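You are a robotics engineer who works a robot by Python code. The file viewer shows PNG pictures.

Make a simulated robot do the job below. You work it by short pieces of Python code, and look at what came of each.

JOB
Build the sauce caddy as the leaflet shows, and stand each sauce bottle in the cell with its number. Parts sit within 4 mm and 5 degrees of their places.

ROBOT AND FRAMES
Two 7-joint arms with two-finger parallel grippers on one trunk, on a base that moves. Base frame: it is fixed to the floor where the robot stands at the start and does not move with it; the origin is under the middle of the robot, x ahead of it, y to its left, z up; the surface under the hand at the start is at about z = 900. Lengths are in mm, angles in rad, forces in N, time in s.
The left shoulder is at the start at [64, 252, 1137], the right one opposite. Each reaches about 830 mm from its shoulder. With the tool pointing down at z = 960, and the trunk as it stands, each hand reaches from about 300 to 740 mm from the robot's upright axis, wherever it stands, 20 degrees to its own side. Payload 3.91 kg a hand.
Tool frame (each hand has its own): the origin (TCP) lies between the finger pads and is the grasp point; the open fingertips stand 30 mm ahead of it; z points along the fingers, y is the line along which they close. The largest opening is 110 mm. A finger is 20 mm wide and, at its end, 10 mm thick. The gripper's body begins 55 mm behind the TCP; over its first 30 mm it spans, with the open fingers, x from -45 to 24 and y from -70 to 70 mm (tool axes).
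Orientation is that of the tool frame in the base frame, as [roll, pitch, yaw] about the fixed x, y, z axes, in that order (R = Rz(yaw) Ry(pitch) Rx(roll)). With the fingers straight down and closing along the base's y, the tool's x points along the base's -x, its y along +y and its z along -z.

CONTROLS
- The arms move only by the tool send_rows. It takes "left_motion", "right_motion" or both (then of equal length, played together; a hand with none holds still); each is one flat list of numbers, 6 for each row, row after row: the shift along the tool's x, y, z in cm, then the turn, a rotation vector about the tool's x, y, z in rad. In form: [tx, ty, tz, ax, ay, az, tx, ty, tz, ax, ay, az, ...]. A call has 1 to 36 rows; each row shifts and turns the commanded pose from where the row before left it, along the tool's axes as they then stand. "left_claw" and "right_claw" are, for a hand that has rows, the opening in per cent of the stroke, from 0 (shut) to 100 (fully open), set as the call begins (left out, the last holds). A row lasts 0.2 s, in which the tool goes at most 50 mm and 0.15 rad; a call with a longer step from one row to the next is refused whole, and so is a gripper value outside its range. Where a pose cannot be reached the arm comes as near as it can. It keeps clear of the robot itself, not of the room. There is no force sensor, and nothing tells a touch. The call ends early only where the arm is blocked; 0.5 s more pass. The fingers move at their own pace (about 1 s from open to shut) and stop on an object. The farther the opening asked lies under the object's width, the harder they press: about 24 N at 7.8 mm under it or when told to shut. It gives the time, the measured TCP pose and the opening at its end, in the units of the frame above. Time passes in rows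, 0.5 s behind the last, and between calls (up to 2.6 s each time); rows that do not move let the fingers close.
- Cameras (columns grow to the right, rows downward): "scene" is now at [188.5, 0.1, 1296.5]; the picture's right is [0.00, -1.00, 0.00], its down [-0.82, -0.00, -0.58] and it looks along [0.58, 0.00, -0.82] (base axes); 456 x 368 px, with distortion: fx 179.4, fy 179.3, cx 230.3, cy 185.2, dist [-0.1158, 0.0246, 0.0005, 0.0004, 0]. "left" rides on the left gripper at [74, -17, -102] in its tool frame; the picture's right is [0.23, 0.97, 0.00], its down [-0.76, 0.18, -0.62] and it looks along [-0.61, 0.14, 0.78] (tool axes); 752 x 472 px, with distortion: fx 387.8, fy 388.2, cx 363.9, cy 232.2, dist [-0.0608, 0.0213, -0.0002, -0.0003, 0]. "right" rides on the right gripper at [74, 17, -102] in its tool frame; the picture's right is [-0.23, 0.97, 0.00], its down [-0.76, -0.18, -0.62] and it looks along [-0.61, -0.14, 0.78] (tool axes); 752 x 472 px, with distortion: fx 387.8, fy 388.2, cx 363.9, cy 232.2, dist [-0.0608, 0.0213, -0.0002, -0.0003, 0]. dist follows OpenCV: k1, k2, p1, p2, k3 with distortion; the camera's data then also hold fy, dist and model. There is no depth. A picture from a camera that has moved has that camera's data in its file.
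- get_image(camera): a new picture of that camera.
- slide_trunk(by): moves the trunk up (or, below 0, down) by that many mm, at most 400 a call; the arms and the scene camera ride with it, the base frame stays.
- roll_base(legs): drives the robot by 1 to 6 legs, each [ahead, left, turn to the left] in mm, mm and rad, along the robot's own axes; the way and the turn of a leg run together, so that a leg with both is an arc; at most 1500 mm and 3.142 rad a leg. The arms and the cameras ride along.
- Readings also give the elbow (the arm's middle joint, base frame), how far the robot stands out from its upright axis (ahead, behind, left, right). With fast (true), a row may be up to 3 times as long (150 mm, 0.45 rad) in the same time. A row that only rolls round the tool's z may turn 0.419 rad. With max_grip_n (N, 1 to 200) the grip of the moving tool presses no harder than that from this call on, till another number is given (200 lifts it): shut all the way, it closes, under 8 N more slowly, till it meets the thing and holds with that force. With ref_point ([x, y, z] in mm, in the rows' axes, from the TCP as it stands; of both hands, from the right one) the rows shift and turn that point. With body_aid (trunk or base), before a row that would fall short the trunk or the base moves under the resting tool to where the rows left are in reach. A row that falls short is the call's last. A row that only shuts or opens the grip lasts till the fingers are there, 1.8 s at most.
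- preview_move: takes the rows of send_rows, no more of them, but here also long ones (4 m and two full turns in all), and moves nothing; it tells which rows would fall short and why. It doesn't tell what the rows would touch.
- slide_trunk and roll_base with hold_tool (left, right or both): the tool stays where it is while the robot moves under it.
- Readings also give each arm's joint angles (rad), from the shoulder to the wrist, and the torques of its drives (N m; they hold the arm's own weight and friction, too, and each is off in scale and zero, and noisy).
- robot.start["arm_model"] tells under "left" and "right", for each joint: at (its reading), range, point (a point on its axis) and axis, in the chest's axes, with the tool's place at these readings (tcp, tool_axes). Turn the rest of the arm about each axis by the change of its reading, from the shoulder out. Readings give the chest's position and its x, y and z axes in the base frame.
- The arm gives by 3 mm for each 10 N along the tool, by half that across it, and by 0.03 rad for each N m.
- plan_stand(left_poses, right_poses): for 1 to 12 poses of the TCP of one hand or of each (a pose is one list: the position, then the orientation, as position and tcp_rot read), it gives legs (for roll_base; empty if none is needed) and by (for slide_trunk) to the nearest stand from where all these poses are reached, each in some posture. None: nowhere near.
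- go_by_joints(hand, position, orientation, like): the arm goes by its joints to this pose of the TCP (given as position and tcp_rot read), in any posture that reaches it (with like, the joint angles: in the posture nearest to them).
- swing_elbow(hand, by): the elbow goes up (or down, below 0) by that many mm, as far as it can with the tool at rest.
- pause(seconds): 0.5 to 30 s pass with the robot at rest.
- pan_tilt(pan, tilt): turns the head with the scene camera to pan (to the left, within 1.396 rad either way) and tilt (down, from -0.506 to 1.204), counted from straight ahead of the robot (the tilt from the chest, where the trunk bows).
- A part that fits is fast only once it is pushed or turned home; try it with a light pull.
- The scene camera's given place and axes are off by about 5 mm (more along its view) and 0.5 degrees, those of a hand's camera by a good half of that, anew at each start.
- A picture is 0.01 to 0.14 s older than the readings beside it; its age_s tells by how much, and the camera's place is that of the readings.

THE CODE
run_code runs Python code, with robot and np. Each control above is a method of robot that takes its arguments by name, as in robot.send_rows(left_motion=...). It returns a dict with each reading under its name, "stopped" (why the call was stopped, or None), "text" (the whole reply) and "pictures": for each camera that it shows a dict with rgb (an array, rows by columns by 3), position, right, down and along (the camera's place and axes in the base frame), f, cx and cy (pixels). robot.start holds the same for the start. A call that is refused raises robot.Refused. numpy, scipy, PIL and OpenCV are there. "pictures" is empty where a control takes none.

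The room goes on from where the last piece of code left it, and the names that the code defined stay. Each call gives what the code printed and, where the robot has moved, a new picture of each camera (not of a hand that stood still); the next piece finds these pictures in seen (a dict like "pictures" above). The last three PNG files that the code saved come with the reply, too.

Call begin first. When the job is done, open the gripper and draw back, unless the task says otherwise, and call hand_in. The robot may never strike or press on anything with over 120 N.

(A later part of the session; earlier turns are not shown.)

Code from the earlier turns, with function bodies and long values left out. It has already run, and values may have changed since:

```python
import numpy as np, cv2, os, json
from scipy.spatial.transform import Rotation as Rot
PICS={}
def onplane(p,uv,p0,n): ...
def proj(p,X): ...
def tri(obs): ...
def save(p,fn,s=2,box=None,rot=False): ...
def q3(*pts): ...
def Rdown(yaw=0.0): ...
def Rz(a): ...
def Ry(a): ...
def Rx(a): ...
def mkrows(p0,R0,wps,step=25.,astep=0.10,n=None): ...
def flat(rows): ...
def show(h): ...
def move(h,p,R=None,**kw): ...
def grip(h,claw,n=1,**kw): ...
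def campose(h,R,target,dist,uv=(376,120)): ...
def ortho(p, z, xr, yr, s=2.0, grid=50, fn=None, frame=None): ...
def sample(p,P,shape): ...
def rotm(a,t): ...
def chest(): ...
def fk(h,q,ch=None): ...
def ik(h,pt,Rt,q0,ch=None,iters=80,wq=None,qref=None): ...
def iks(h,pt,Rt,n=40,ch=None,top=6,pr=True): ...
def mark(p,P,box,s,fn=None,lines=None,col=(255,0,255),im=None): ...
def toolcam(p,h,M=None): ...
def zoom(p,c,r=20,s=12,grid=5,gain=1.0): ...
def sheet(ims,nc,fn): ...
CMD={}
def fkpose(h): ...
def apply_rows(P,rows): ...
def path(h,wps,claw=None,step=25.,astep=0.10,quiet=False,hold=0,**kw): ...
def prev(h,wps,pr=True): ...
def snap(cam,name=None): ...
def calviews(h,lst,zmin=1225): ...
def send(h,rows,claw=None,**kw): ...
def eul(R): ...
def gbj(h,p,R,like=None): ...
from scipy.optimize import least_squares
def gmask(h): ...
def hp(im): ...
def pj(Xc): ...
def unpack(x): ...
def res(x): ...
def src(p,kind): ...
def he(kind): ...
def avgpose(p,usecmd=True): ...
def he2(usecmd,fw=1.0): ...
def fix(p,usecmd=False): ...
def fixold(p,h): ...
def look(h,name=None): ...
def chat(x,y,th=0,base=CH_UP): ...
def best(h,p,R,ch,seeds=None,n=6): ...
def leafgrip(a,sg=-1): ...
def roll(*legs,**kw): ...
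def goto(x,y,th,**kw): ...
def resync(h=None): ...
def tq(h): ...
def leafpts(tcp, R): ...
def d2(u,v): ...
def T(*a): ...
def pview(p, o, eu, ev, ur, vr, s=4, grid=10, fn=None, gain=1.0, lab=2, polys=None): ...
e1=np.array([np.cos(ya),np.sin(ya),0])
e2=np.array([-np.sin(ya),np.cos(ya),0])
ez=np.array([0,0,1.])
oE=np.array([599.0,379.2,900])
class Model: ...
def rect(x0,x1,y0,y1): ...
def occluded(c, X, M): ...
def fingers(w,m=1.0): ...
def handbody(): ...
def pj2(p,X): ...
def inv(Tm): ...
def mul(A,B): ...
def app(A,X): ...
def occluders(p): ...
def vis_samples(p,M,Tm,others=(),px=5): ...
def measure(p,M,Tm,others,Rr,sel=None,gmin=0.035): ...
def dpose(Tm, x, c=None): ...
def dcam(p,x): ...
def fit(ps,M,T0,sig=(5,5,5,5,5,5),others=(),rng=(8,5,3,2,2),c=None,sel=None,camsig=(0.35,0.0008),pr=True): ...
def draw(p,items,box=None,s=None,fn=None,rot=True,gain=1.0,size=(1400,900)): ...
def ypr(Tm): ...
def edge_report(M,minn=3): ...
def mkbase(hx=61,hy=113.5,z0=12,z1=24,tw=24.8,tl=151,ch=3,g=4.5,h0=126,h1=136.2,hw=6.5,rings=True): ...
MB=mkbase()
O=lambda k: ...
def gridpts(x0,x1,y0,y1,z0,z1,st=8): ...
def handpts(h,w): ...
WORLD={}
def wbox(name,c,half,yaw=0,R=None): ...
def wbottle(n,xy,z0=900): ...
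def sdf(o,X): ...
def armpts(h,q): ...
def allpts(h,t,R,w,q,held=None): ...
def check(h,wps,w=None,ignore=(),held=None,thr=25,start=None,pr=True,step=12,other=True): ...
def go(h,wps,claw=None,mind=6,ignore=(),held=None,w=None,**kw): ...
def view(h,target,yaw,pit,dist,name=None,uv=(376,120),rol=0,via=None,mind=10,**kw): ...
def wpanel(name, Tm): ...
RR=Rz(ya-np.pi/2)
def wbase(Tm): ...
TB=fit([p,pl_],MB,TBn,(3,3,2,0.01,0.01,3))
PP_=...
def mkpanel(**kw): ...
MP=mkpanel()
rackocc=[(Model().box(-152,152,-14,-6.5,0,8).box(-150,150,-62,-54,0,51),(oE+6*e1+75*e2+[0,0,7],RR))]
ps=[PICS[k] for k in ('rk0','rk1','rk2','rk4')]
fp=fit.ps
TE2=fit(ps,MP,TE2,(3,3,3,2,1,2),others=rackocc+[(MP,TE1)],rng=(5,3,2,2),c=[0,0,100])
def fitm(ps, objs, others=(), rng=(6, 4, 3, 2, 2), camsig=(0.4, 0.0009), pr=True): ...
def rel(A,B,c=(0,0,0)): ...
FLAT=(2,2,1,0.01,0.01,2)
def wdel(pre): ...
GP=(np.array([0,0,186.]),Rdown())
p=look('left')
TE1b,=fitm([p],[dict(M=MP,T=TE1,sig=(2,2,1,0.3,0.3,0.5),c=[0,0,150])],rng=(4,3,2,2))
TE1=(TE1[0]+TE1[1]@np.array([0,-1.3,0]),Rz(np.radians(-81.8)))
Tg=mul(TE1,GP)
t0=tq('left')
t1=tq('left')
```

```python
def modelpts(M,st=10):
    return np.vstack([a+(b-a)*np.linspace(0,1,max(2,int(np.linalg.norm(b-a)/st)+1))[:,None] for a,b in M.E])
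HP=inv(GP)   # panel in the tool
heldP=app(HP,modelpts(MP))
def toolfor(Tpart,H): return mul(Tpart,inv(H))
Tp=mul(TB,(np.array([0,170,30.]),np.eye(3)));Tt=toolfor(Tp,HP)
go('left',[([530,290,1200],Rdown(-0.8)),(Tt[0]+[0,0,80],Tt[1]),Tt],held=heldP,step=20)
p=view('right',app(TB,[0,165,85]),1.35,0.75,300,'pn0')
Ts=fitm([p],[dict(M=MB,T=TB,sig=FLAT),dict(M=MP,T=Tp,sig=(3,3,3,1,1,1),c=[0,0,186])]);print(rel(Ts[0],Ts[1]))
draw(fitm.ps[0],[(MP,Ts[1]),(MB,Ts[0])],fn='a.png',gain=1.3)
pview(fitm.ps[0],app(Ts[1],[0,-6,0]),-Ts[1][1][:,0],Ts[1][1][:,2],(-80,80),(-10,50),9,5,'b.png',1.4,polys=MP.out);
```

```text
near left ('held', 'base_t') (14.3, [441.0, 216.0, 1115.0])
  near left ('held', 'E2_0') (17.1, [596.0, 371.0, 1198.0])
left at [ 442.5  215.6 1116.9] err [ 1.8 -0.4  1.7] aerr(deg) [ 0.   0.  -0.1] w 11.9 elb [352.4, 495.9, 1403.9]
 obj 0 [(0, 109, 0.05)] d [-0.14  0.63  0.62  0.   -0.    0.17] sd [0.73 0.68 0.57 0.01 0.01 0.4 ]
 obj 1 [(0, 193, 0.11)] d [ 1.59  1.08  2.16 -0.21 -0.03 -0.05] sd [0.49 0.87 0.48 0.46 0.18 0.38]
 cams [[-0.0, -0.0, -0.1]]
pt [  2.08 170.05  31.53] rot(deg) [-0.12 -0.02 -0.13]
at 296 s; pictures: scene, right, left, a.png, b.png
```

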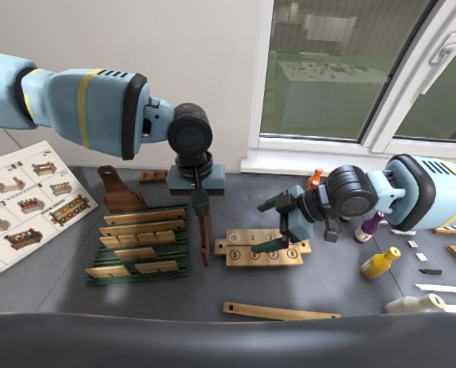

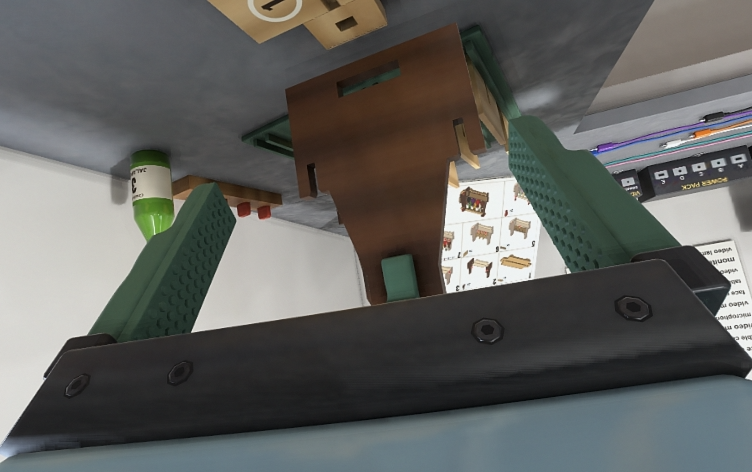

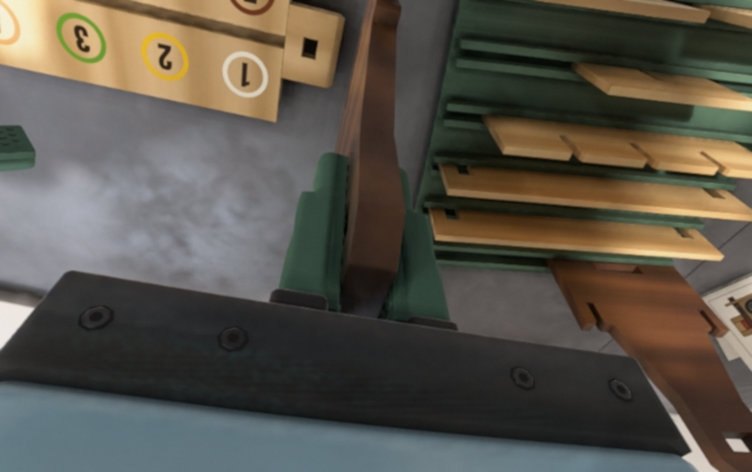

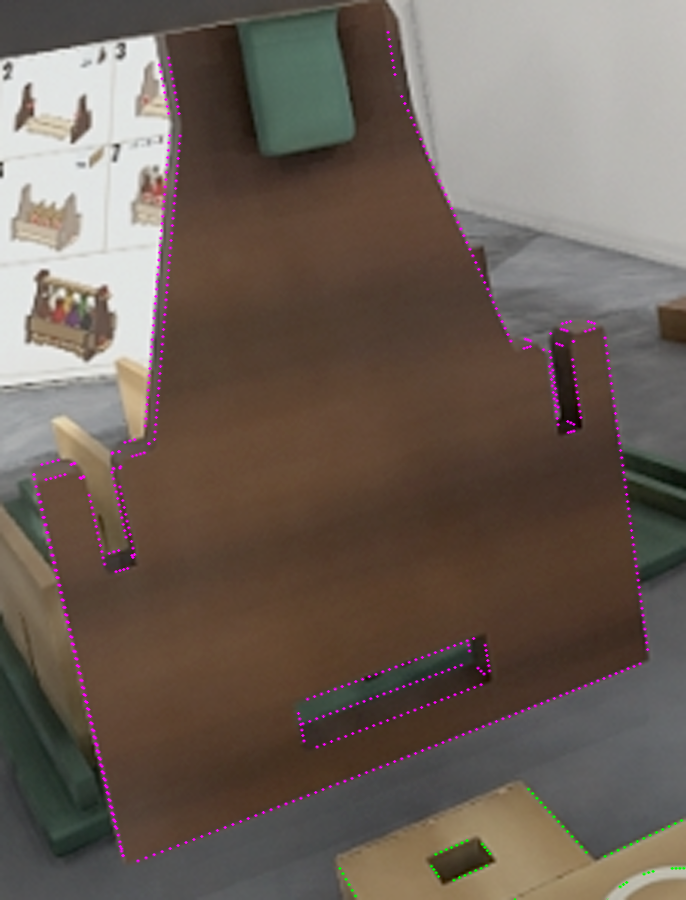

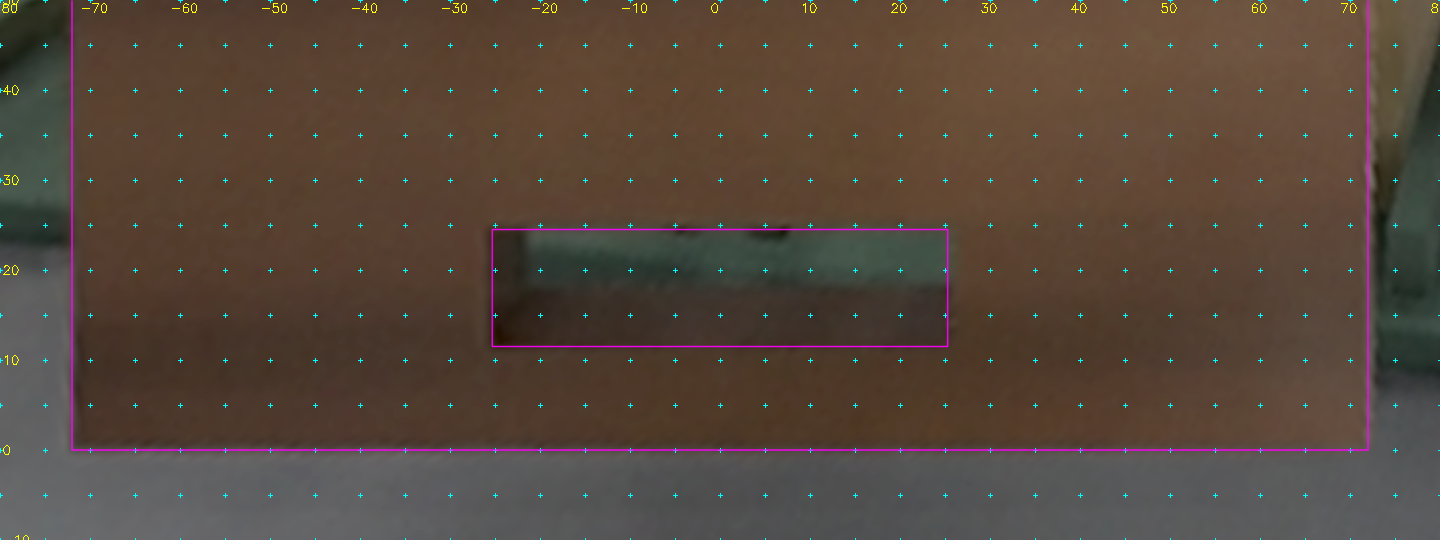

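```python
def shift(h,Tnow,Twant):
    # move the held part from its measured pose to the wanted one (same frame)
    return mul(mul(Twant,inv(Tnow)),CMD[h])
def at(Tm,x,y,z,R=None): return mul(Tm,(np.array([x,y,z],float),np.eye(3) if R is None else R))
Tw=at(Ts[0],0,163,3);go('left',shift('left',Ts[1],Tw),step=8,hold=2)
pa=view('right',app(TB,[0,150,40]),1.55,0.6,240,'pn1')
pb=view('right',app(TB,[0,145,40]),0.75,0.55,250,'pn2')
Ts=fitm([pa,pb],[dict(M=MB,T=Ts[0],sig=FLAT),dict(M=MP,T=Tw,sig=(2,2,2,0.5,0.5,1),c=[0,0,18])],rng=(4,3,2,2));print(rel(Ts[0],Ts[1]));print(ypr(Ts[0]))
sheet([draw(q,[(MP,Ts[1]),(MB,Ts[0])],(200,0,560,260),2.1,gain=1.3) for q in fitm.ps],2,'a.png')
```

```text
left at [ 439.5  207.6 1087.9] err [ 0.7 -0.9  1.3] aerr(deg) [-0.1 -0.  -0.1] w 11.9 elb [364.5, 482.6, 1396.4]
 obj 0 [(0, 294, 0.15), (1, 444, 0.14)] d [ 0.41 -0.43 -0.37 -0.    0.   -0.01] sd [0.31 0.31 0.3  0.01 0.01 0.11]
 obj 1 [(0, 204, 0.23), (1, 189, 0.21)] d [ 0.27 -1.59 -1.07 -0.04 -0.07 -0.17] sd [0.33 0.33 0.32 0.18 0.12 0.15]
 cams [[0.7, 0.1, 0.3], [-0.8, -0.0, -0.2]]
pt [-1.5000e-01  1.6184e+02  2.3000e+00] rot(deg) [-0.02 -0.04 -0.09]
p [441.41  46.15 899.41] rpy(deg) [-0.   -0.    0.22]
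at 301 s; pictures: scene, right, left, a.png
```

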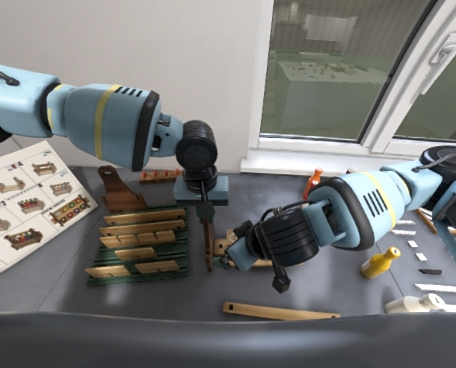

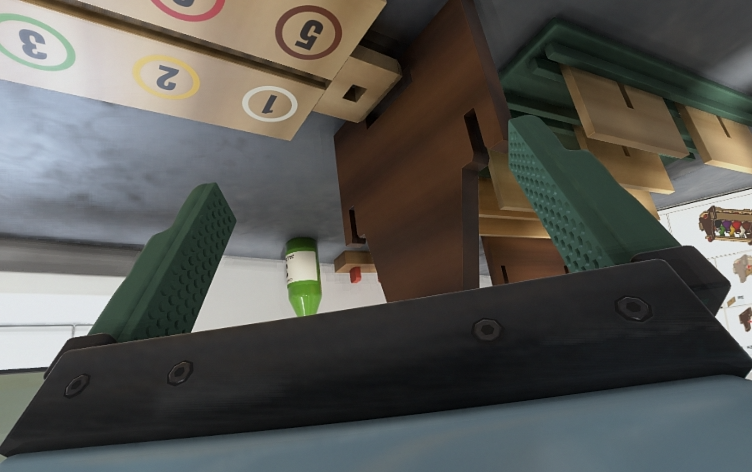

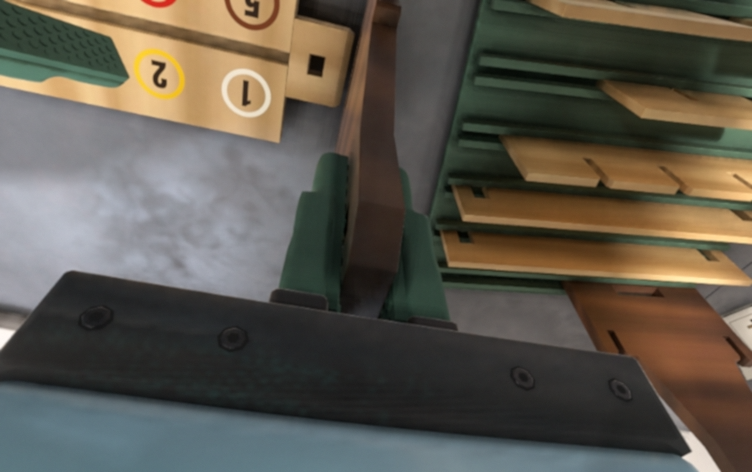

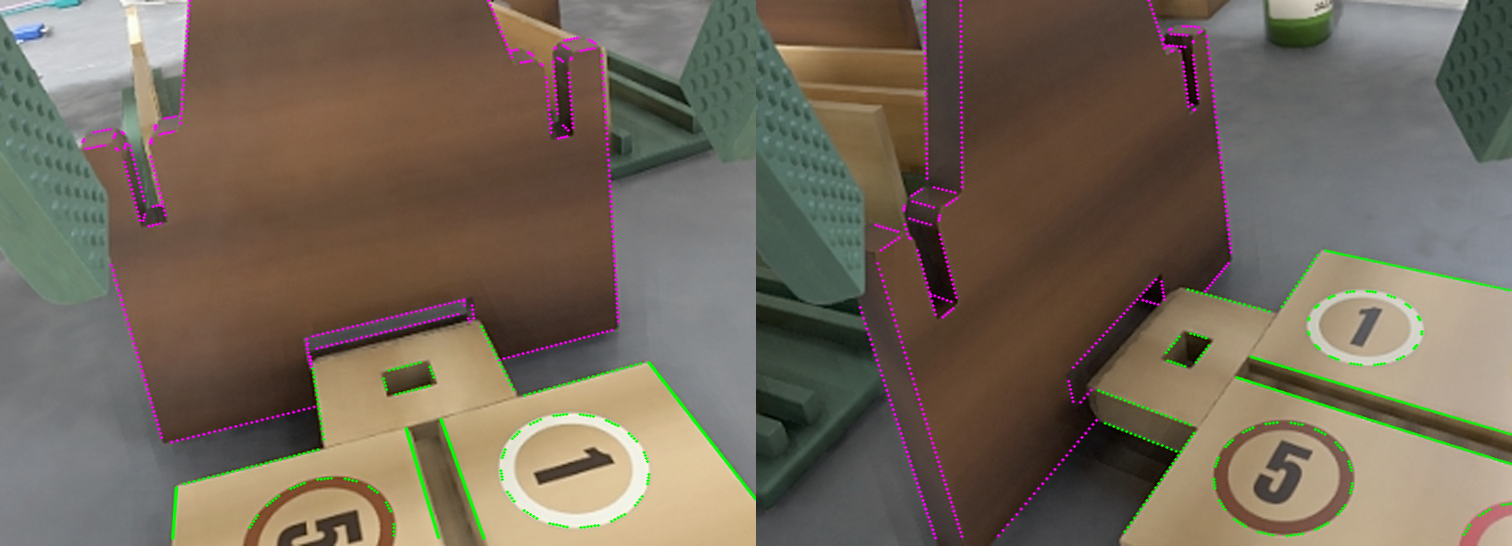

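```python
def track(h,objs,others=(),rng=(4,3,2),keep=True):
    # new picture from a camera that has not moved: start from its last corrected pose
    p=look(h);q=track.last.get(h)
    if keep and q is not None and np.linalg.norm(q['cmd'][h][0]-p['cmd'][h][0])<0.01:
        for k in ('position','right','down','along'): p[k]=q[k]
        cs=(0.12,0.0003)
    else: cs=(0.4,0.0009)
    Ts=fitm([p],objs,others,rng,cs,pr=False);track.last[h]=fitm.ps[0];return Ts
track.last={'right':fitm.ps[1]}
TB,TP=Ts
for y in (160,155,151):
    Tw=at(TB,0,y,0.3);path('left',[shift('left',TP,Tw)],step=2,hold=2,quiet=True)
    TB,TP=track('right',[dict(M=MB,T=TB,sig=(1,1,0.05,0.01,0.01,1)),dict(M=MP,T=Tw,sig=(1,1.5,1,0.3,0.3,0.5),c=[0,0,18])])
    print(y,rel(TB,TP),ypr(TB),tq('left'))
draw(track.last['right'],[(MP,TP),(MB,TB)],(200,0,560,260),3,'a.png',gain=1.3);
```

```text
160 pt [  0.29 159.81   0.73] rot(deg) [-0.08  0.07  0.29] p [441.38  46.12 899.42] rpy(deg) [-0.   -0.    0.15] [ 1.534e+01  1.280e+00  7.270e+00 -3.310e+00  1.000e-02  8.000e-02
 -7.000e-02]
155 pt [ -0.86 155.3    0.3 ] rot(deg) [ 0.07  0.11 -0.22] p [441.44  46.12 899.42] rpy(deg) [-0.   -0.    0.16] [15.    2.16  6.95 -2.66  0.12  0.22 -0.05]
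151 pt [3.7000e-01 1.5214e+02 1.5000e-01] rot(deg) [0.11 0.07 0.1 ] p [441.29  46.   899.42] rpy(deg) [-0.   -0.    0.21] [15.39  1.76  6.8  -3.22  0.2   0.08 -0.03]
at 304 s; pictures: scene, left, a.png
```

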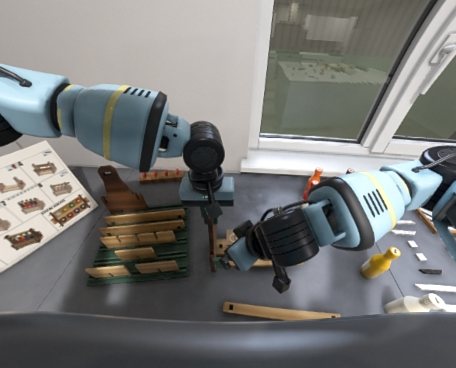

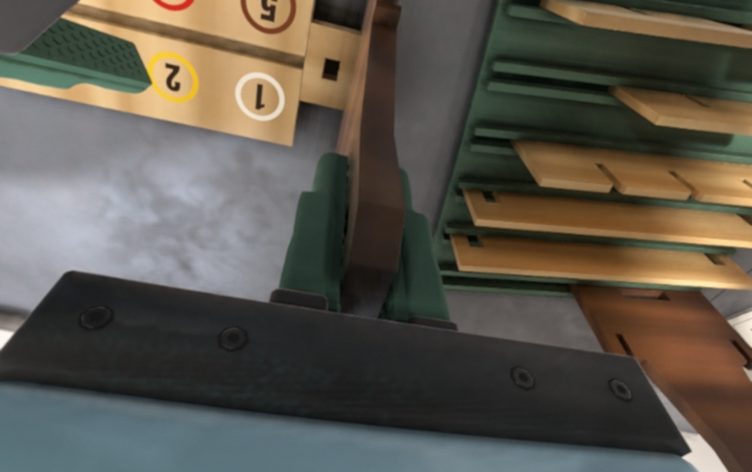

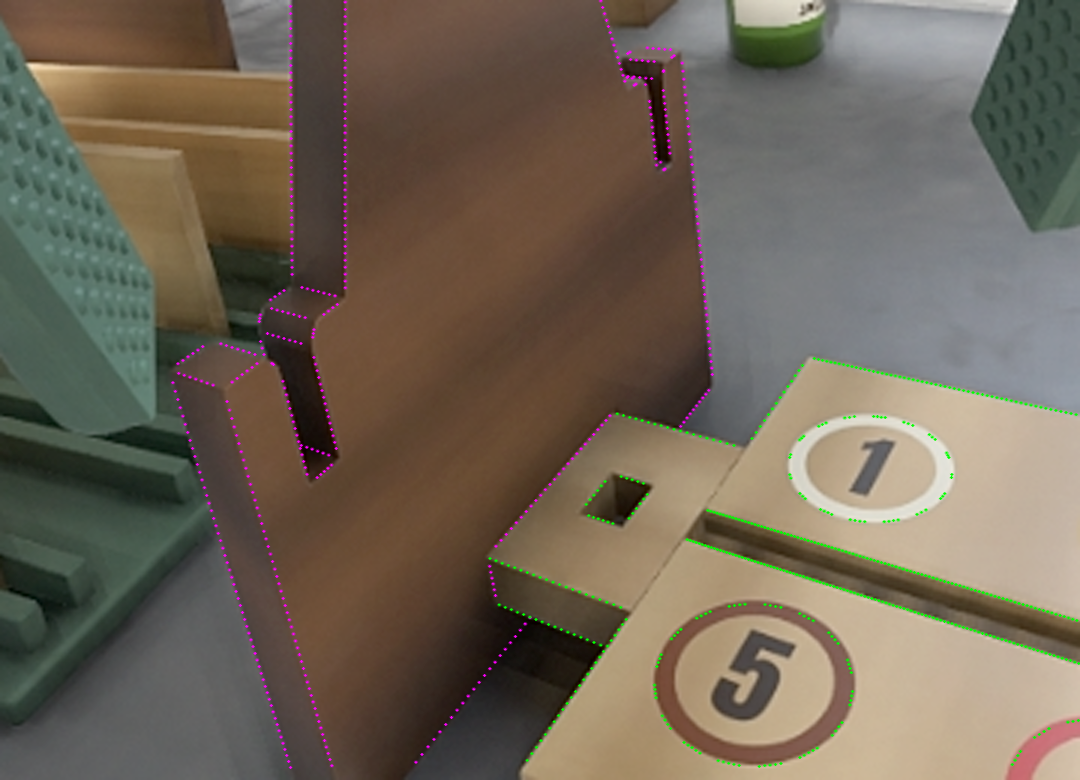

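```python
def nudge(h,d,hold=2,step=2,**kw):
    return path(h,[(CMD[h][0]+np.array(d,float),CMD[h][1])],step=step,hold=hold,quiet=True,**kw)
for y in (145,135,126,121,119):
    cur=app(mul(inv(TB),TP),[0,0,18]);d=TB[1]@np.array([-0.4*cur[0],y-cur[1],0.5*(18.3-cur[2])]);nudge('left',d)
    TB,TP=track('right',[dict(M=MB,T=TB,sig=(1,1.5,0.05,0.01,0.01,1)),dict(M=MP,T=(TP[0]+d,TP[1]),sig=(1,1.5,1,0.3,0.3,0.5),c=[0,0,18])])
    print(y,rel(TB,TP),ypr(TB),tq('left')[4:])
draw(track.last['right'],[(MP,TP),(MB,TB)],(200,0,560,260),3,'a.png',gain=1.3);
```

```text
145 pt [-6.0000e-02  1.4489e+02  1.1000e-01] rot(deg) [0.28 0.09 0.14] p [441.38  46.02 899.42] rpy(deg) [-0.   -0.    0.21] [ 0.03  0.35 -0.06]
135 pt [1.8000e-01 1.3562e+02 4.0000e-02] rot(deg) [0.28 0.09 0.2 ] p [441.34  45.95 899.41] rpy(deg) [-0.  -0.   0.2] [ 0.04  0.26 -0.09]
126 pt [2.7000e-01 1.2527e+02 6.0000e-02] rot(deg) [0.27 0.02 0.11] p [441.45  46.16 899.41] rpy(deg) [-0.   -0.    0.23] [ 0.12  0.1  -0.11]
121 pt [  0.9  120.69  -0.13] rot(deg) [0.32 0.02 0.14] p [441.29  45.93 899.41] rpy(deg) [-0.   -0.    0.22] [ 0.04  0.24 -0.09]
119 pt [  0.72 120.36   0.31] rot(deg) [ 0.45  0.03 -0.06] p [441.37  45.7  899.41] rpy(deg) [-0.   -0.    0.31] [ 0.18  0.23 -0.05]
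at 311 s; pictures: scene, left, a.png
```

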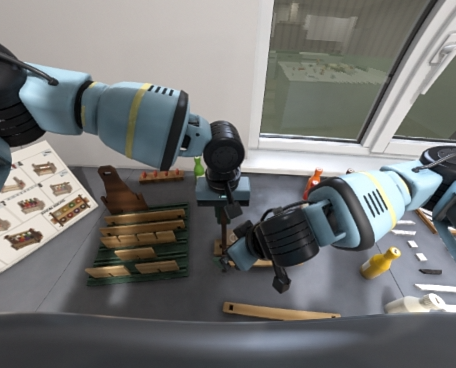

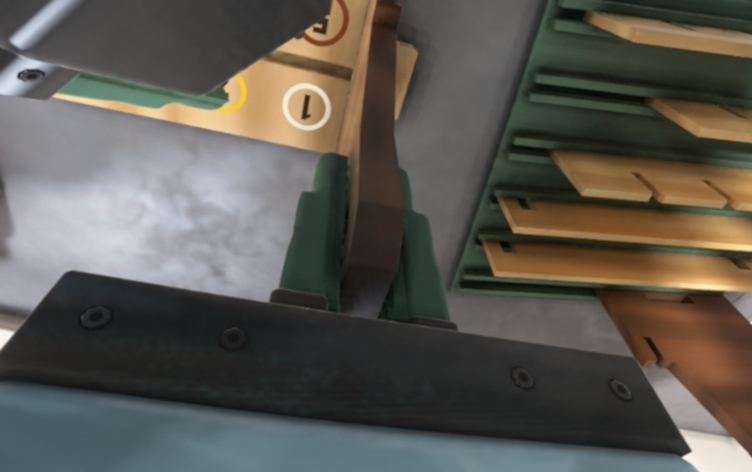

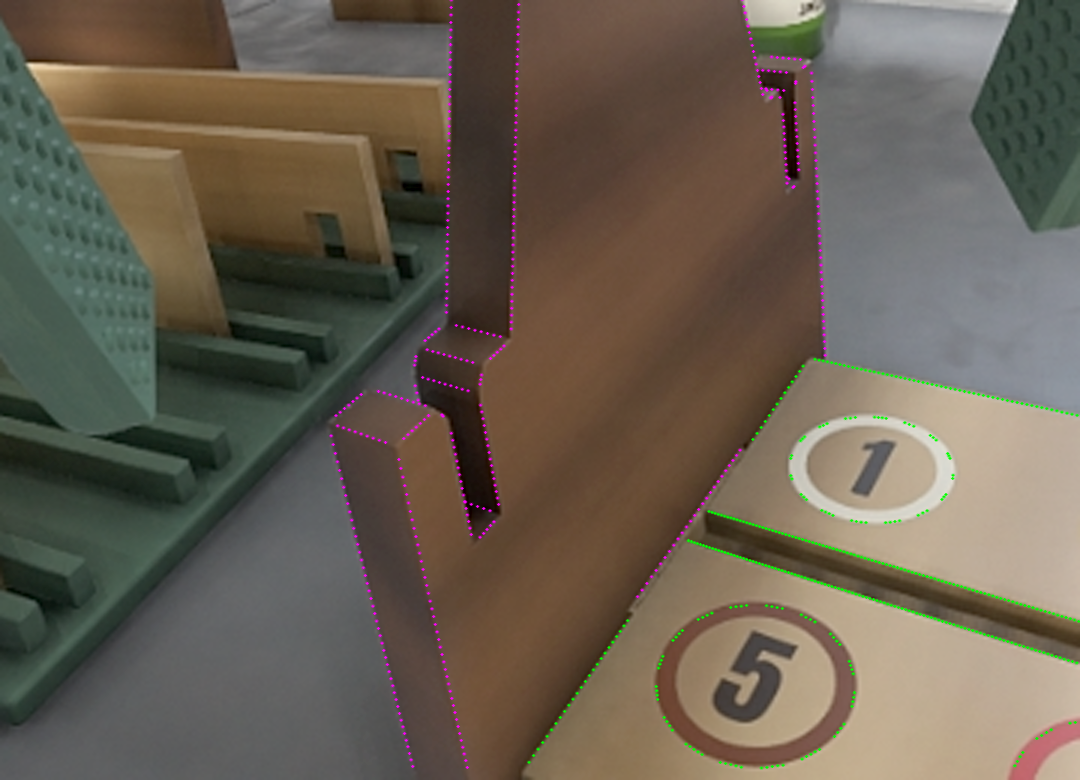

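```python
def tr2():
    global TB,TP
    TB,TP=track('right',[dict(M=MB,T=TB,sig=(1,1.5,0.05,0.01,0.01,1)),dict(M=MP,T=TP,sig=(1,1.5,1,0.5,0.3,0.5),c=[0,0,18])])
    print(rel(TB,TP),ypr(TB),tq('left')[4:])
nudge('left',TB[1]@[-0.3,-1.5,0]);tr2()
nudge('left',TB[1]@[0,-1.0,0]);tr2()
```

```text
pt [  1.37 120.42   0.22] rot(deg) [ 0.54 -0.02 -0.28] p [441.44  44.29 899.4 ] rpy(deg) [-0.   -0.    0.56] [ 0.19  0.3  -0.07]
pt [  0.95 120.53  -0.17] rot(deg) [ 0.57 -0.14 -0.31] p [441.43  43.64 899.4 ] rpy(deg) [-0.   -0.    0.61] [ 0.18  0.4  -0.1 ]
at 312 s; pictures: scene
```

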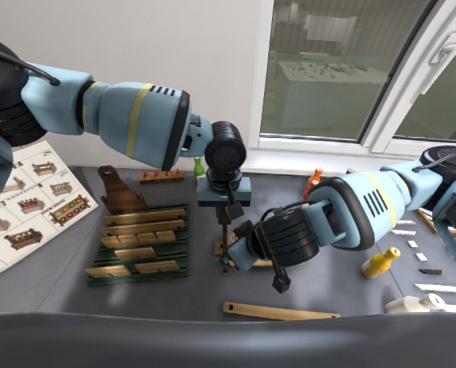

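```python
nudge('left',TB[1]@[-0.5,1.7,-0.2]);tr2()
grip('left',14,2);grip('left',40,2);tr2()
nudge('left',[0,0,90],step=12);tr2()
TPL=TP;wpanel('PL',TPL);wbase(TB)
p=view('right',app(TB,[0,125,30]),0.1,0.35,240,'pn3',via=[(CMD['right'][0]+[-50,-20,40],None)])
TB,TPL=fitm([p,track.last['right']],[dict(M=MB,T=TB,sig=FLAT),dict(M=MP,T=TPL,sig=(2,2,0.3,0.5,0.1,1),c=[0,0,18])],rng=(4,3,2,2));print(rel(TB,TPL))
save(p,'a.png',4,(230,0,560,230),True)
```

```text
pt [  0.79 120.44  -0.15] rot(deg) [ 0.25 -0.16 -0.33] p [441.5   43.64 899.4 ] rpy(deg) [-0.   -0.    0.61] [ 0.08 -0.02 -0.07]
left w 16.0
left w 43.9
pt [ 7.5000e-01  1.2056e+02 -1.2000e-01] rot(deg) [ 0.08 -0.15 -0.28] p [441.55  43.6  899.4 ] rpy(deg) [-0.   -0.    0.61] [ 0.06  0.02 -0.09]
pt [ 6.2000e-01  1.2046e+02 -6.0000e-02] rot(deg) [ 0.1  -0.13 -0.28] p [441.53  43.65 899.4 ] rpy(deg) [-0.   -0.    0.61] [-0.02  0.1  -0.09]
  near right ('wrist', 'other') (6.4, [382.0, 158.0, 1037.0])
  near right ('body', 'PL_4') (9.7, [382.0, 158.0, 1037.0])
  near right ('fore', 'other') (11.2, [382.0, 158.0, 1037.0])
Traceback (most recent call last):
  File "code70", line 6, in <module>
    p=view('right',app(TB,[0,125,30]),0.1,0.35,240,'pn3',via=[(CMD['right'][0]+[-50,-20,40],None)])
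  File "code58", line 68, in view
    go(h,(via or [])+[(t,R)],mind=mind,hold=2,quiet=True,**kw);return look(h,name)
    ~~^^^^^^^^^^^^^^^^^^^^^^^^^^^^^^^^^^^^^^^^^^^^^^^^^^^^^^^^
  File "code58", line 61, in go
    if d<mind: raise RuntimeError('too near: %s'%d)
               ^^^^^^^^^^^^^^^^^^^^^^^^^^^^^^^^^^^^
RuntimeError: too near: 6.4
at 317 s; pictures: scene, left
```

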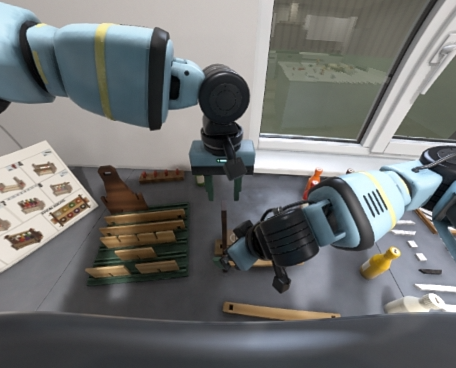

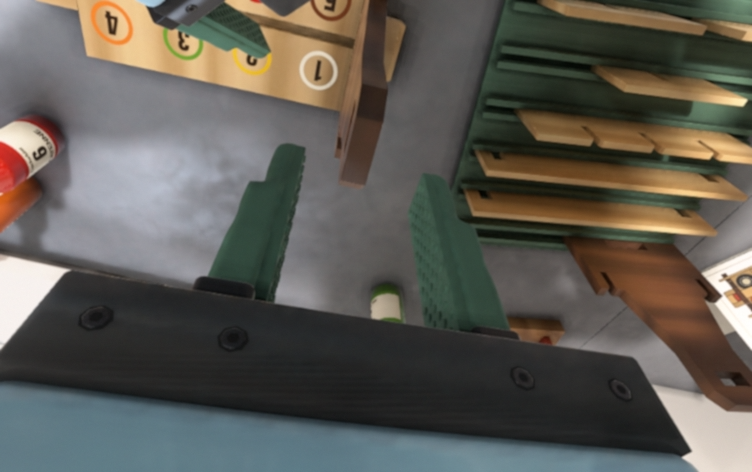

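```python
go('right',[(CMD['right'][0]+[-20,-70,50],None),([380,-130,1180],Rdown(0.5))])
ps=[PICS[k] for k in ('rk0','rk1','rk2','rk4')];TE1r=(np.array([604.62,380.25,907.05]),Rz(np.radians(-81.75)))
TE2=(TE1r[0]+TE1r[1]@[-150.5,0,0],TE1r[1])
TE2,=fitm(ps,[dict(M=MP,T=TE2,sig=(3,1,0.2,1,0.1,0.5),c=[0,0,10])],others=rackocc+[(MP,TE1r)],rng=(5,3,2,2));print(ypr(TE2))
wdel('E2');wpanel('E2',TE2)
Tg=mul(TE2,GP)
go('left',[([450,260,1200],Rdown(-0.3)),(Tg[0]+[-30,-20,110],Tg[1]),(Tg[0]+[0,0,85],Tg[1])],claw=45,hold=2)
p=look('left');TE2b,=fitm([p],[dict(M=MP,T=TE2,sig=(2,3,1,0.5,0.3,0.5),c=[0,0,150])],rng=(6,4,3,2,2));draw(fitm.ps[0],[(MP,TE2b)],fn='a.png');print(ypr(TE2b))
```

```text
right hand would fall short: row 2 (row 2: joint 4 at its end (1 is at the shoulder); short by 31.0 mm and 0.0 rad; another posture of the arm reaches the last pose; with body_aid the robot looks for a place from which the rows are in reach)
Traceback (most recent call last):
  File "code71", line 2, in <module>
    go('right',[(CMD['right'][0]+[-20,-70,50],None),([380,-130,1180],Rdown(0.5))])
    ~~^^^^^^^^^^^^^^^^^^^^^^^^^^^^^^^^^^^^^^^^^^^^^^^^^^^^^^^^^^^^^^^^^^^^^^^^^^^^
  File "code58", line 62, in go
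    if not prev(h,W,False): prev(h,W);raise RuntimeError('not in reach')
                                      ^^^^^^^^^^^^^^^^^^^^^^^^^^^^^^^^^^
RuntimeError: not in reach
at 317 s; pictures: scene
```

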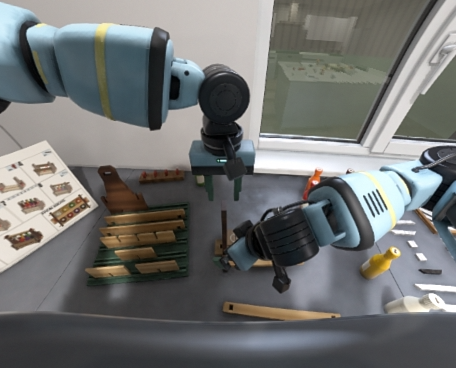

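```python
print(CMD['right'][0])
go('right',[(CMD['right'][0]+[20,-80,50],Rz(0.6)@Ry(-0.3)@Rdown()),([420,-130,1180],Rdown(0.5))])
ps=[PICS[k] for k in ('rk0','rk1','rk2','rk4')];TE1r=(np.array([604.62,380.25,907.05]),Rz(np.radians(-81.75)))
TE2=(TE1r[0]+TE1r[1]@[-150.5,0,0],TE1r[1])
TE2,=fitm(ps,[dict(M=MP,T=TE2,sig=(3,1,0.2,1,0.1,0.5),c=[0,0,10])],others=rackocc+[(MP,TE1r)],rng=(5,3,2,2));print(ypr(TE2))
wdel('E2');wpanel('E2',TE2)
Tg=mul(TE2,GP)
go('left',[([450,260,1200],Rdown(-0.3)),(Tg[0]+[-30,-20,110],Tg[1]),(Tg[0]+[0,0,85],Tg[1])],claw=45,hold=2)
p=look('left');TE2b,=fitm([p],[dict(M=MP,T=TE2,sig=(2,3,1,0.5,0.3,0.5),c=[0,0,150])],rng=(6,4,3,2,2));draw(fitm.ps[0],[(MP,TE2b)],fn='a.png');print(ypr(TE2b))
```

```text
[ 379.77579724  128.1033249  1038.99859898]
right at [ 419.6 -129.2 1178.4] err [-0.4  0.8 -1.6] aerr(deg) [0.4 0.  0.3] w 110.0 elb [240.6, -379.3, 1323.9]
 obj 0 [(0, 45, 0.13), (1, 81, 0.17), (2, 101, 0.17), (3, 126, 0.13)] d [-2.    0.29 -0.    0.19  0.03  0.15] sd [0.33 0.35 0.18 0.2  0.09 0.19]
 cams [[-0.1, -0.1, -0.1], [0.0, -0.0, 0.1], [-0.2, -0.0, -0.0], [0.2, 0.1, 0.0]]
p [583.04 531.22 907.05] rpy(deg) [ 1.100e-01  2.000e-02 -8.167e+01]
left at [ 583.2  528.3 1178.3] err [ 0.5 -2.8  0.3] aerr(deg) [ 0.  -0.  -0.1] w 49.9 elb [294.1, 635.2, 1341.6]
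 obj 0 [(0, 93, 0.27)] d [ 1.74 -1.19  0.4   0.06 -0.   -0.37] sd [0.67 0.47 0.9  0.18 0.28 0.31]
 cams [[0.0, 0.1, -0.1]]
p [582.2  529.33 907.45] rpy(deg) [ 1.400e-01  1.000e-02 -8.188e+01]
at 324 s; pictures: scene, right, left, a.png
```

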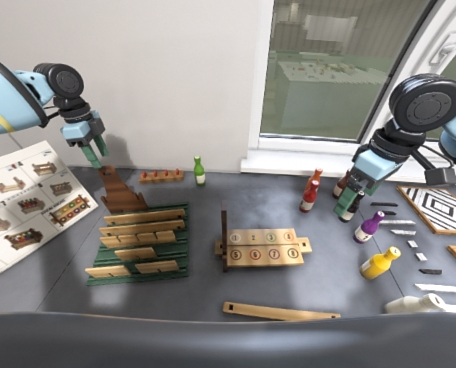

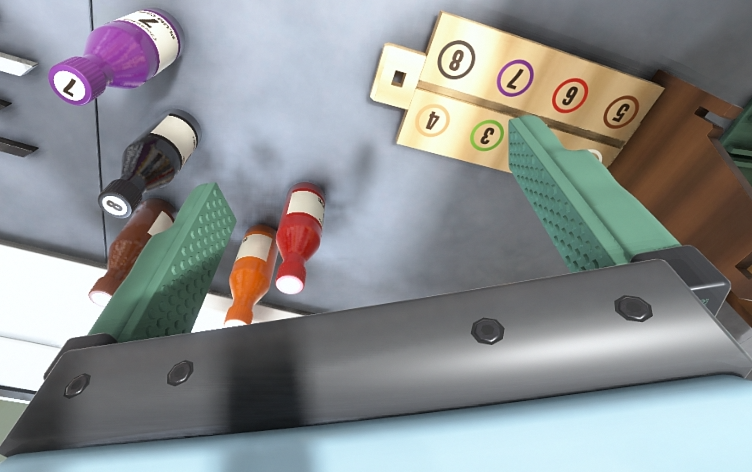

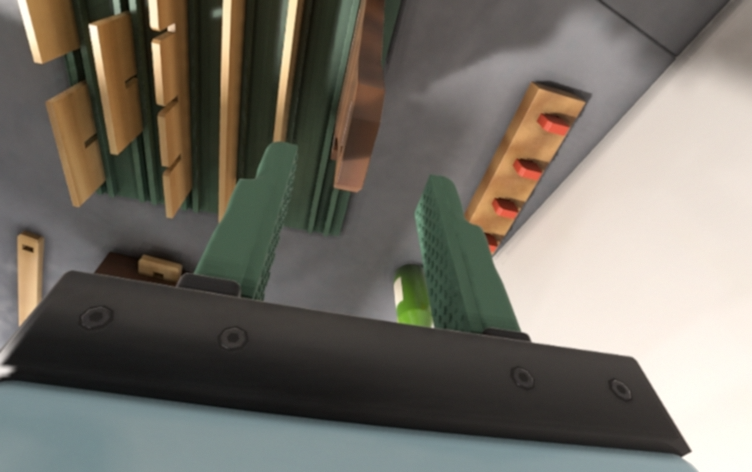

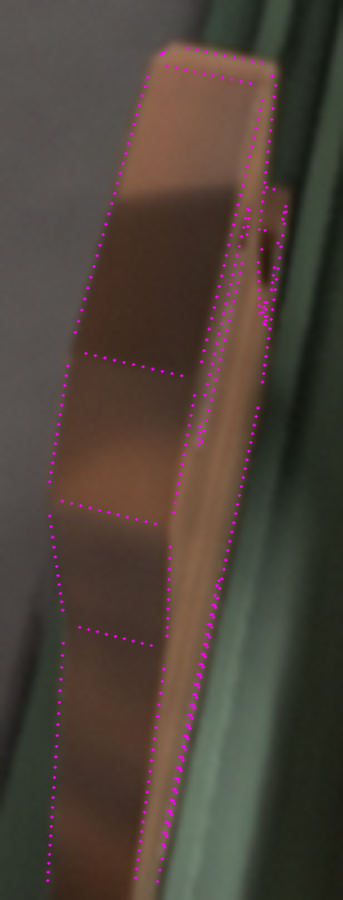

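```python
TE2=(np.array([582.2,530.0,907.05]),Rz(np.radians(-81.8)));Tg=mul(TE2,GP)
go('left',Tg,ignore=[('finger','E2')],step=12,hold=2)
grip('left',0,4);wdel('E2')
go('left',(Tg[0]+[0,0,20],Tg[1]),step=4);print(tq('left'))
go('left',[(Tg[0]+[0,0,100],Tg[1]),([620,260,1185],Rdown(-np.pi/2))],step=18,held=heldP,mind=2)
goto(22,-20,0)
```

```text
near left ('body', 'E2_4') (17.0, [582.0, 530.0, 1093.0])
left at [ 582.   528.6 1093.7] err [-0.2 -1.4  0.7] aerr(deg) [ 0.2 -0.1  0.1] w 49.9 elb [295.3, 641.0, 1306.2]
left w 12.0
left at [ 583.6  529.2 1113.2] err [ 1.4 -0.8  0.2] aerr(deg) [ 0.2 -0.1  0.1] w 12.0 elb [296.8, 642.7, 1318.3]
[17.41 -2.57  8.47 -2.2  -0.02 -0.08 -0.09]
  near left ('held', 'rack') (23.5, [582.0, 530.0, 1124.0])
left at [ 621.6  260.8 1184.8] err [ 1.6  0.8 -0.2] aerr(deg) [-0.1 -0.1  0.2] w 12.0 elb [381.4, 456.7, 1356.2]
robot [22.3, -14.8, -0.01] chest [13.0, -14.7, 1257.3]
at 336 s; pictures: scene, right, left
```

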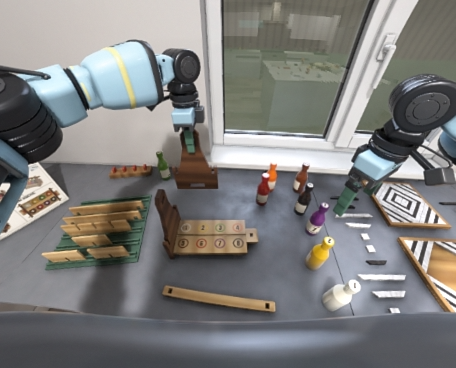

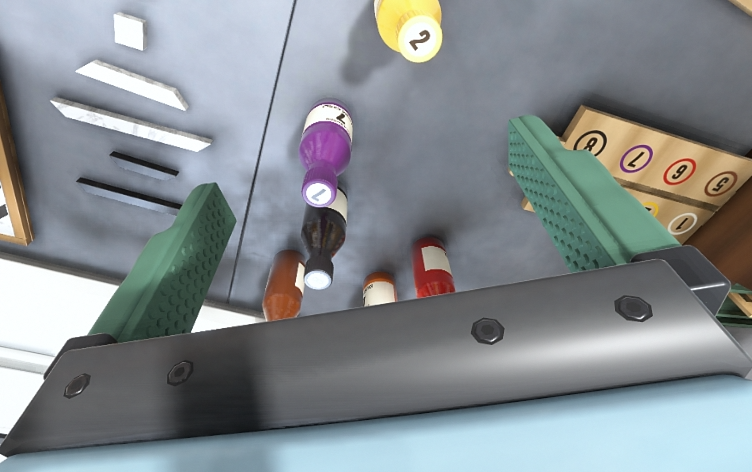

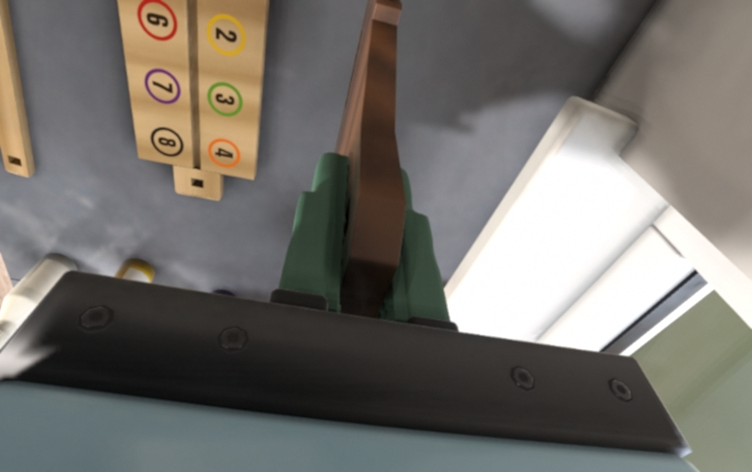

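```python
Tp=at(TB,0,-168,8);Tt=toolfor(Tp,HP)
go('left',[([520,-30,1180],Rdown(-0.7)),(Tt[0]+[0,0,70],Tt[1]),Tt],held=heldP,step=20,mind=5)
pl_=look('left')
for args in [([0,-150,40],1.0,0.5,270),([0,-140,30],0.25,0.55,270),([0,-130,30],-0.1,0.5,290)]:
    R=Rz(args[1])@Ry(-args[2])@Rdown();t=campose('right',R,app(TB,args[0]),args[3]);print(t.round())
    wpanel('PR',Tp);check('right',[(t+[0,-20,80],R),(t,R)]);prev('right',[(t+[0,-20,80],R),(t,R)])
```

```text
near left ('held', 'table') (7.4, [443.0, -124.0, 1093.0])
  near left ('held', 'base_t') (11.0, [443.0, -124.0, 1093.0])
left at [ 443.8 -125.  1093.5] err [ 0.5 -0.7  0.1] aerr(deg) [-0.  -0.2 -0.2] w 12.0 elb [337.4, 154.4, 1360.0]
[ 393. -191. 1056.]
  near right ('body', 'other') (9.6, [393.0, -193.0, 1067.0])
every row is in reach
[ 343. -125. 1041.]
  near right ('body', 'other') (-16.4, [349.0, -167.0, 1129.0])
  near right ('finger', 'other') (6.3, [363.0, -220.0, 1150.0])
  near right ('flange', 'other') (18.6, [343.0, -139.0, 1098.0])
right hand would fall short: row 5, 6, 7 (row 5: joint 4 at its end (1 is at the shoulder); short by 31.0 mm and 0.122 rad; no clear posture reaches the last pose from here; it does with the base -71.0 mm ahead and 71.0 to the left; it does with the tool turned by [-0.209, -0.052, -0.14] rad about the base axes; with body_aid the robot looks for a place from which the rows are in reach)
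[ 330.  -77. 1059.]
  near right ('body', 'other') (-10.7, [353.0, -185.0, 1157.0])
  near right ('finger', 'other') (-6.8, [359.0, -207.0, 1161.0])
  near right ('flange', 'other') (20.6, [344.0, -152.0, 1150.0])
  near right ('fore', 'other') (23.1, [330.0, -77.0, 1059.0])
every row is in reach
at 341 s; pictures: scene, left
```

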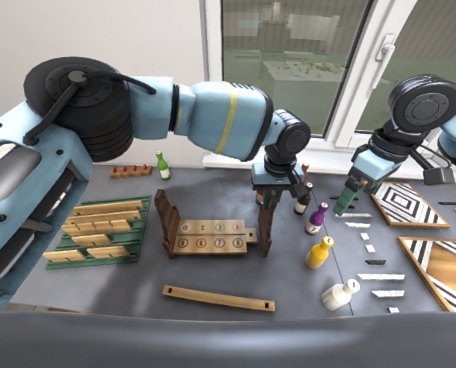

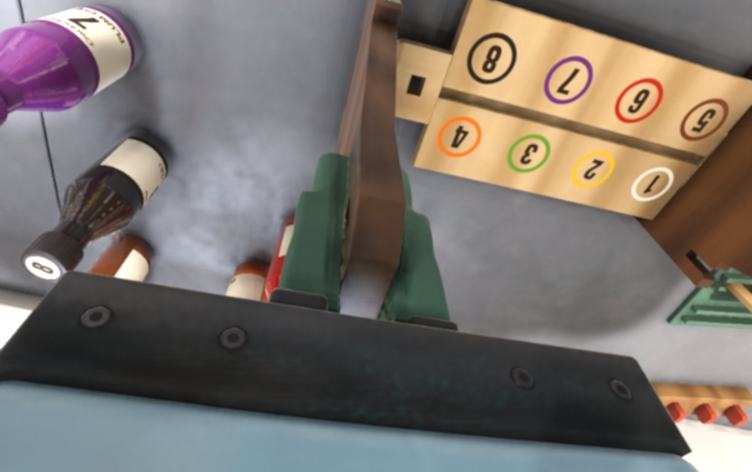

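```python
pa=view('right',app(TB,[0,-150,40]),0.85,0.5,310,'pn4')
Ts=fitm([pa,pl_],[dict(M=MB,T=TB,sig=(3,3,1,0.01,0.01,2)),dict(M=MP,T=Tp,sig=(3,3,2,0.5,0.5,1),c=[0,0,186])],others=[(MP,TPL)],rng=(6,4,3,2,2));print(rel(Ts[0],Ts[1]));print(ypr(Ts[0]))
sheet([draw(q,[(MP,Ts[1]),(MB,Ts[0]),(MP,TPL)],b,2,gain=1.3) for q,b in zip(fitm.ps,[(200,0,560,260),(280,0,640,260)])],2,'a.png')
```

```text
obj 0 [(0, 141, 0.12), (1, 390, 0.33)] d [ 0.16  0.98  0.38 -0.   -0.   -0.13] sd [0.37 0.37 0.39 0.01 0.01 0.12]
 obj 1 [(0, 207, 0.13), (1, 139, 0.28)] d [-0.23 -0.4   0.15 -0.14 -0.5  -0.27] sd [0.36 0.32 0.37 0.11 0.17 0.18]
 cams [[0.1, -0.4, -0.2], [-0.1, 0.4, 0.1]]
pt [   0.76 -169.63    7.77] rot(deg) [-0.08 -0.29 -0.08]
p [441.68  44.63 899.78] rpy(deg) [-0.   -0.    0.54]
at 343 s; pictures: scene, right, a.png
```

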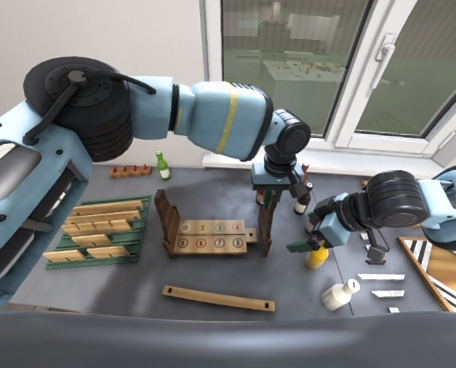

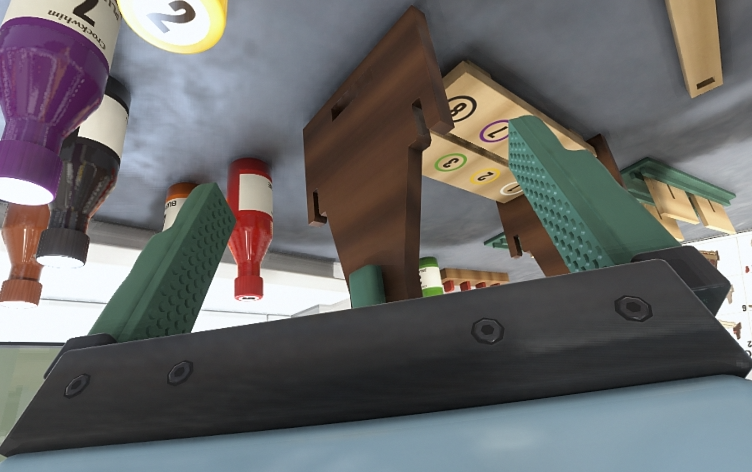

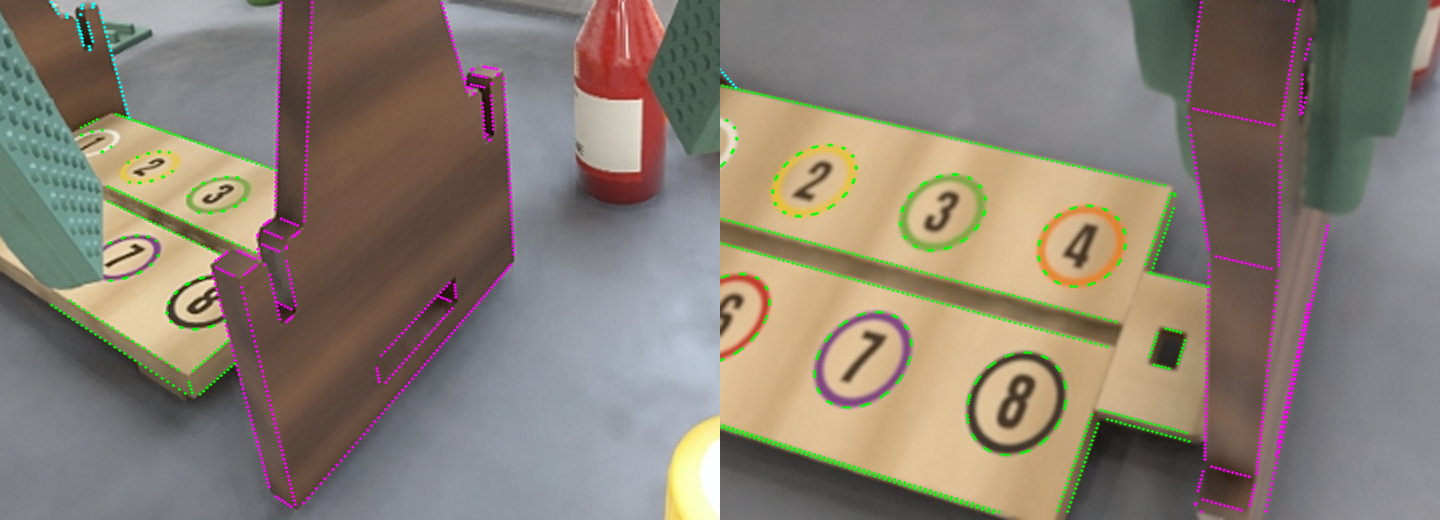

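```python
TB,TP=Ts;track.last={'right':fitm.ps[0]}
def both(objs,others=(),rng=(4,3,2),fixed='right'):
    o='left' if fixed=='right' else 'right'
    p=look(fixed);q=track.last.get(fixed)
    if q is not None and np.linalg.norm(q['cmd'][fixed][0]-p['cmd'][fixed][0])<0.01:
        for k in ('position','right','down','along'): p[k]=q[k]
    Ts=fitm([p,look(o)],objs,others,rng,pr=False);track.last[fixed]=fitm.ps[0] if q is None else p;return Ts
def tr3(Tguess):
    global TB,TP
    TB,TP=both([dict(M=MB,T=TB,sig=(0.5,1,0.05,0.01,0.01,0.5)),dict(M=MP,T=Tguess,sig=(1,1.5,1,0.4,0.3,0.5),c=[0,0,18])],[(MP,TPL)])
    print(rel(TB,TP,[0,0,18]),ypr(TB),tq('left')[4:])
Tw=at(TB,0,-162,1.5);path('left',[shift('left',TP,Tw)],step=2,hold=2,quiet=True);tr3(Tw)
def stepto(y,zc=18.3):
    cur=app(mul(inv(TB),TP),[0,0,18]);d=TB[1]@np.array([-0.7*cur[0],y-cur[1],0.7*(zc-cur[2])]);nudge('left',d);tr3((TP[0]+d,TP[1]))
for y in (-159,-155,-150): stepto(y)
```

```text
pt [  -1.11 -160.63   18.46] rot(deg) [ 0.41  0.07 -0.08] p [441.81  44.47 899.79] rpy(deg) [-0.   -0.    0.54] [ 0.06  0.   -0.1 ]
pt [   0.24 -159.42   18.62] rot(deg) [ 0.46  0.09 -0.1 ] p [441.73  44.35 899.78] rpy(deg) [-0.   -0.    0.52] [ 0.07  0.02 -0.08]
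pt [  -0.6  -154.53   17.9 ] rot(deg) [ 0.45  0.07 -0.1 ] p [441.91  44.53 899.78] rpy(deg) [-0.   -0.    0.53] [ 0.09 -0.07 -0.07]
pt [ 3.000e-02 -1.505e+02  1.818e+01] rot(deg) [ 0.33  0.03 -0.04] p [441.55  45.08 899.78] rpy(deg) [-0.   -0.    0.47] [-0.01 -0.08 -0.08]
at 348 s; pictures: scene, left
```

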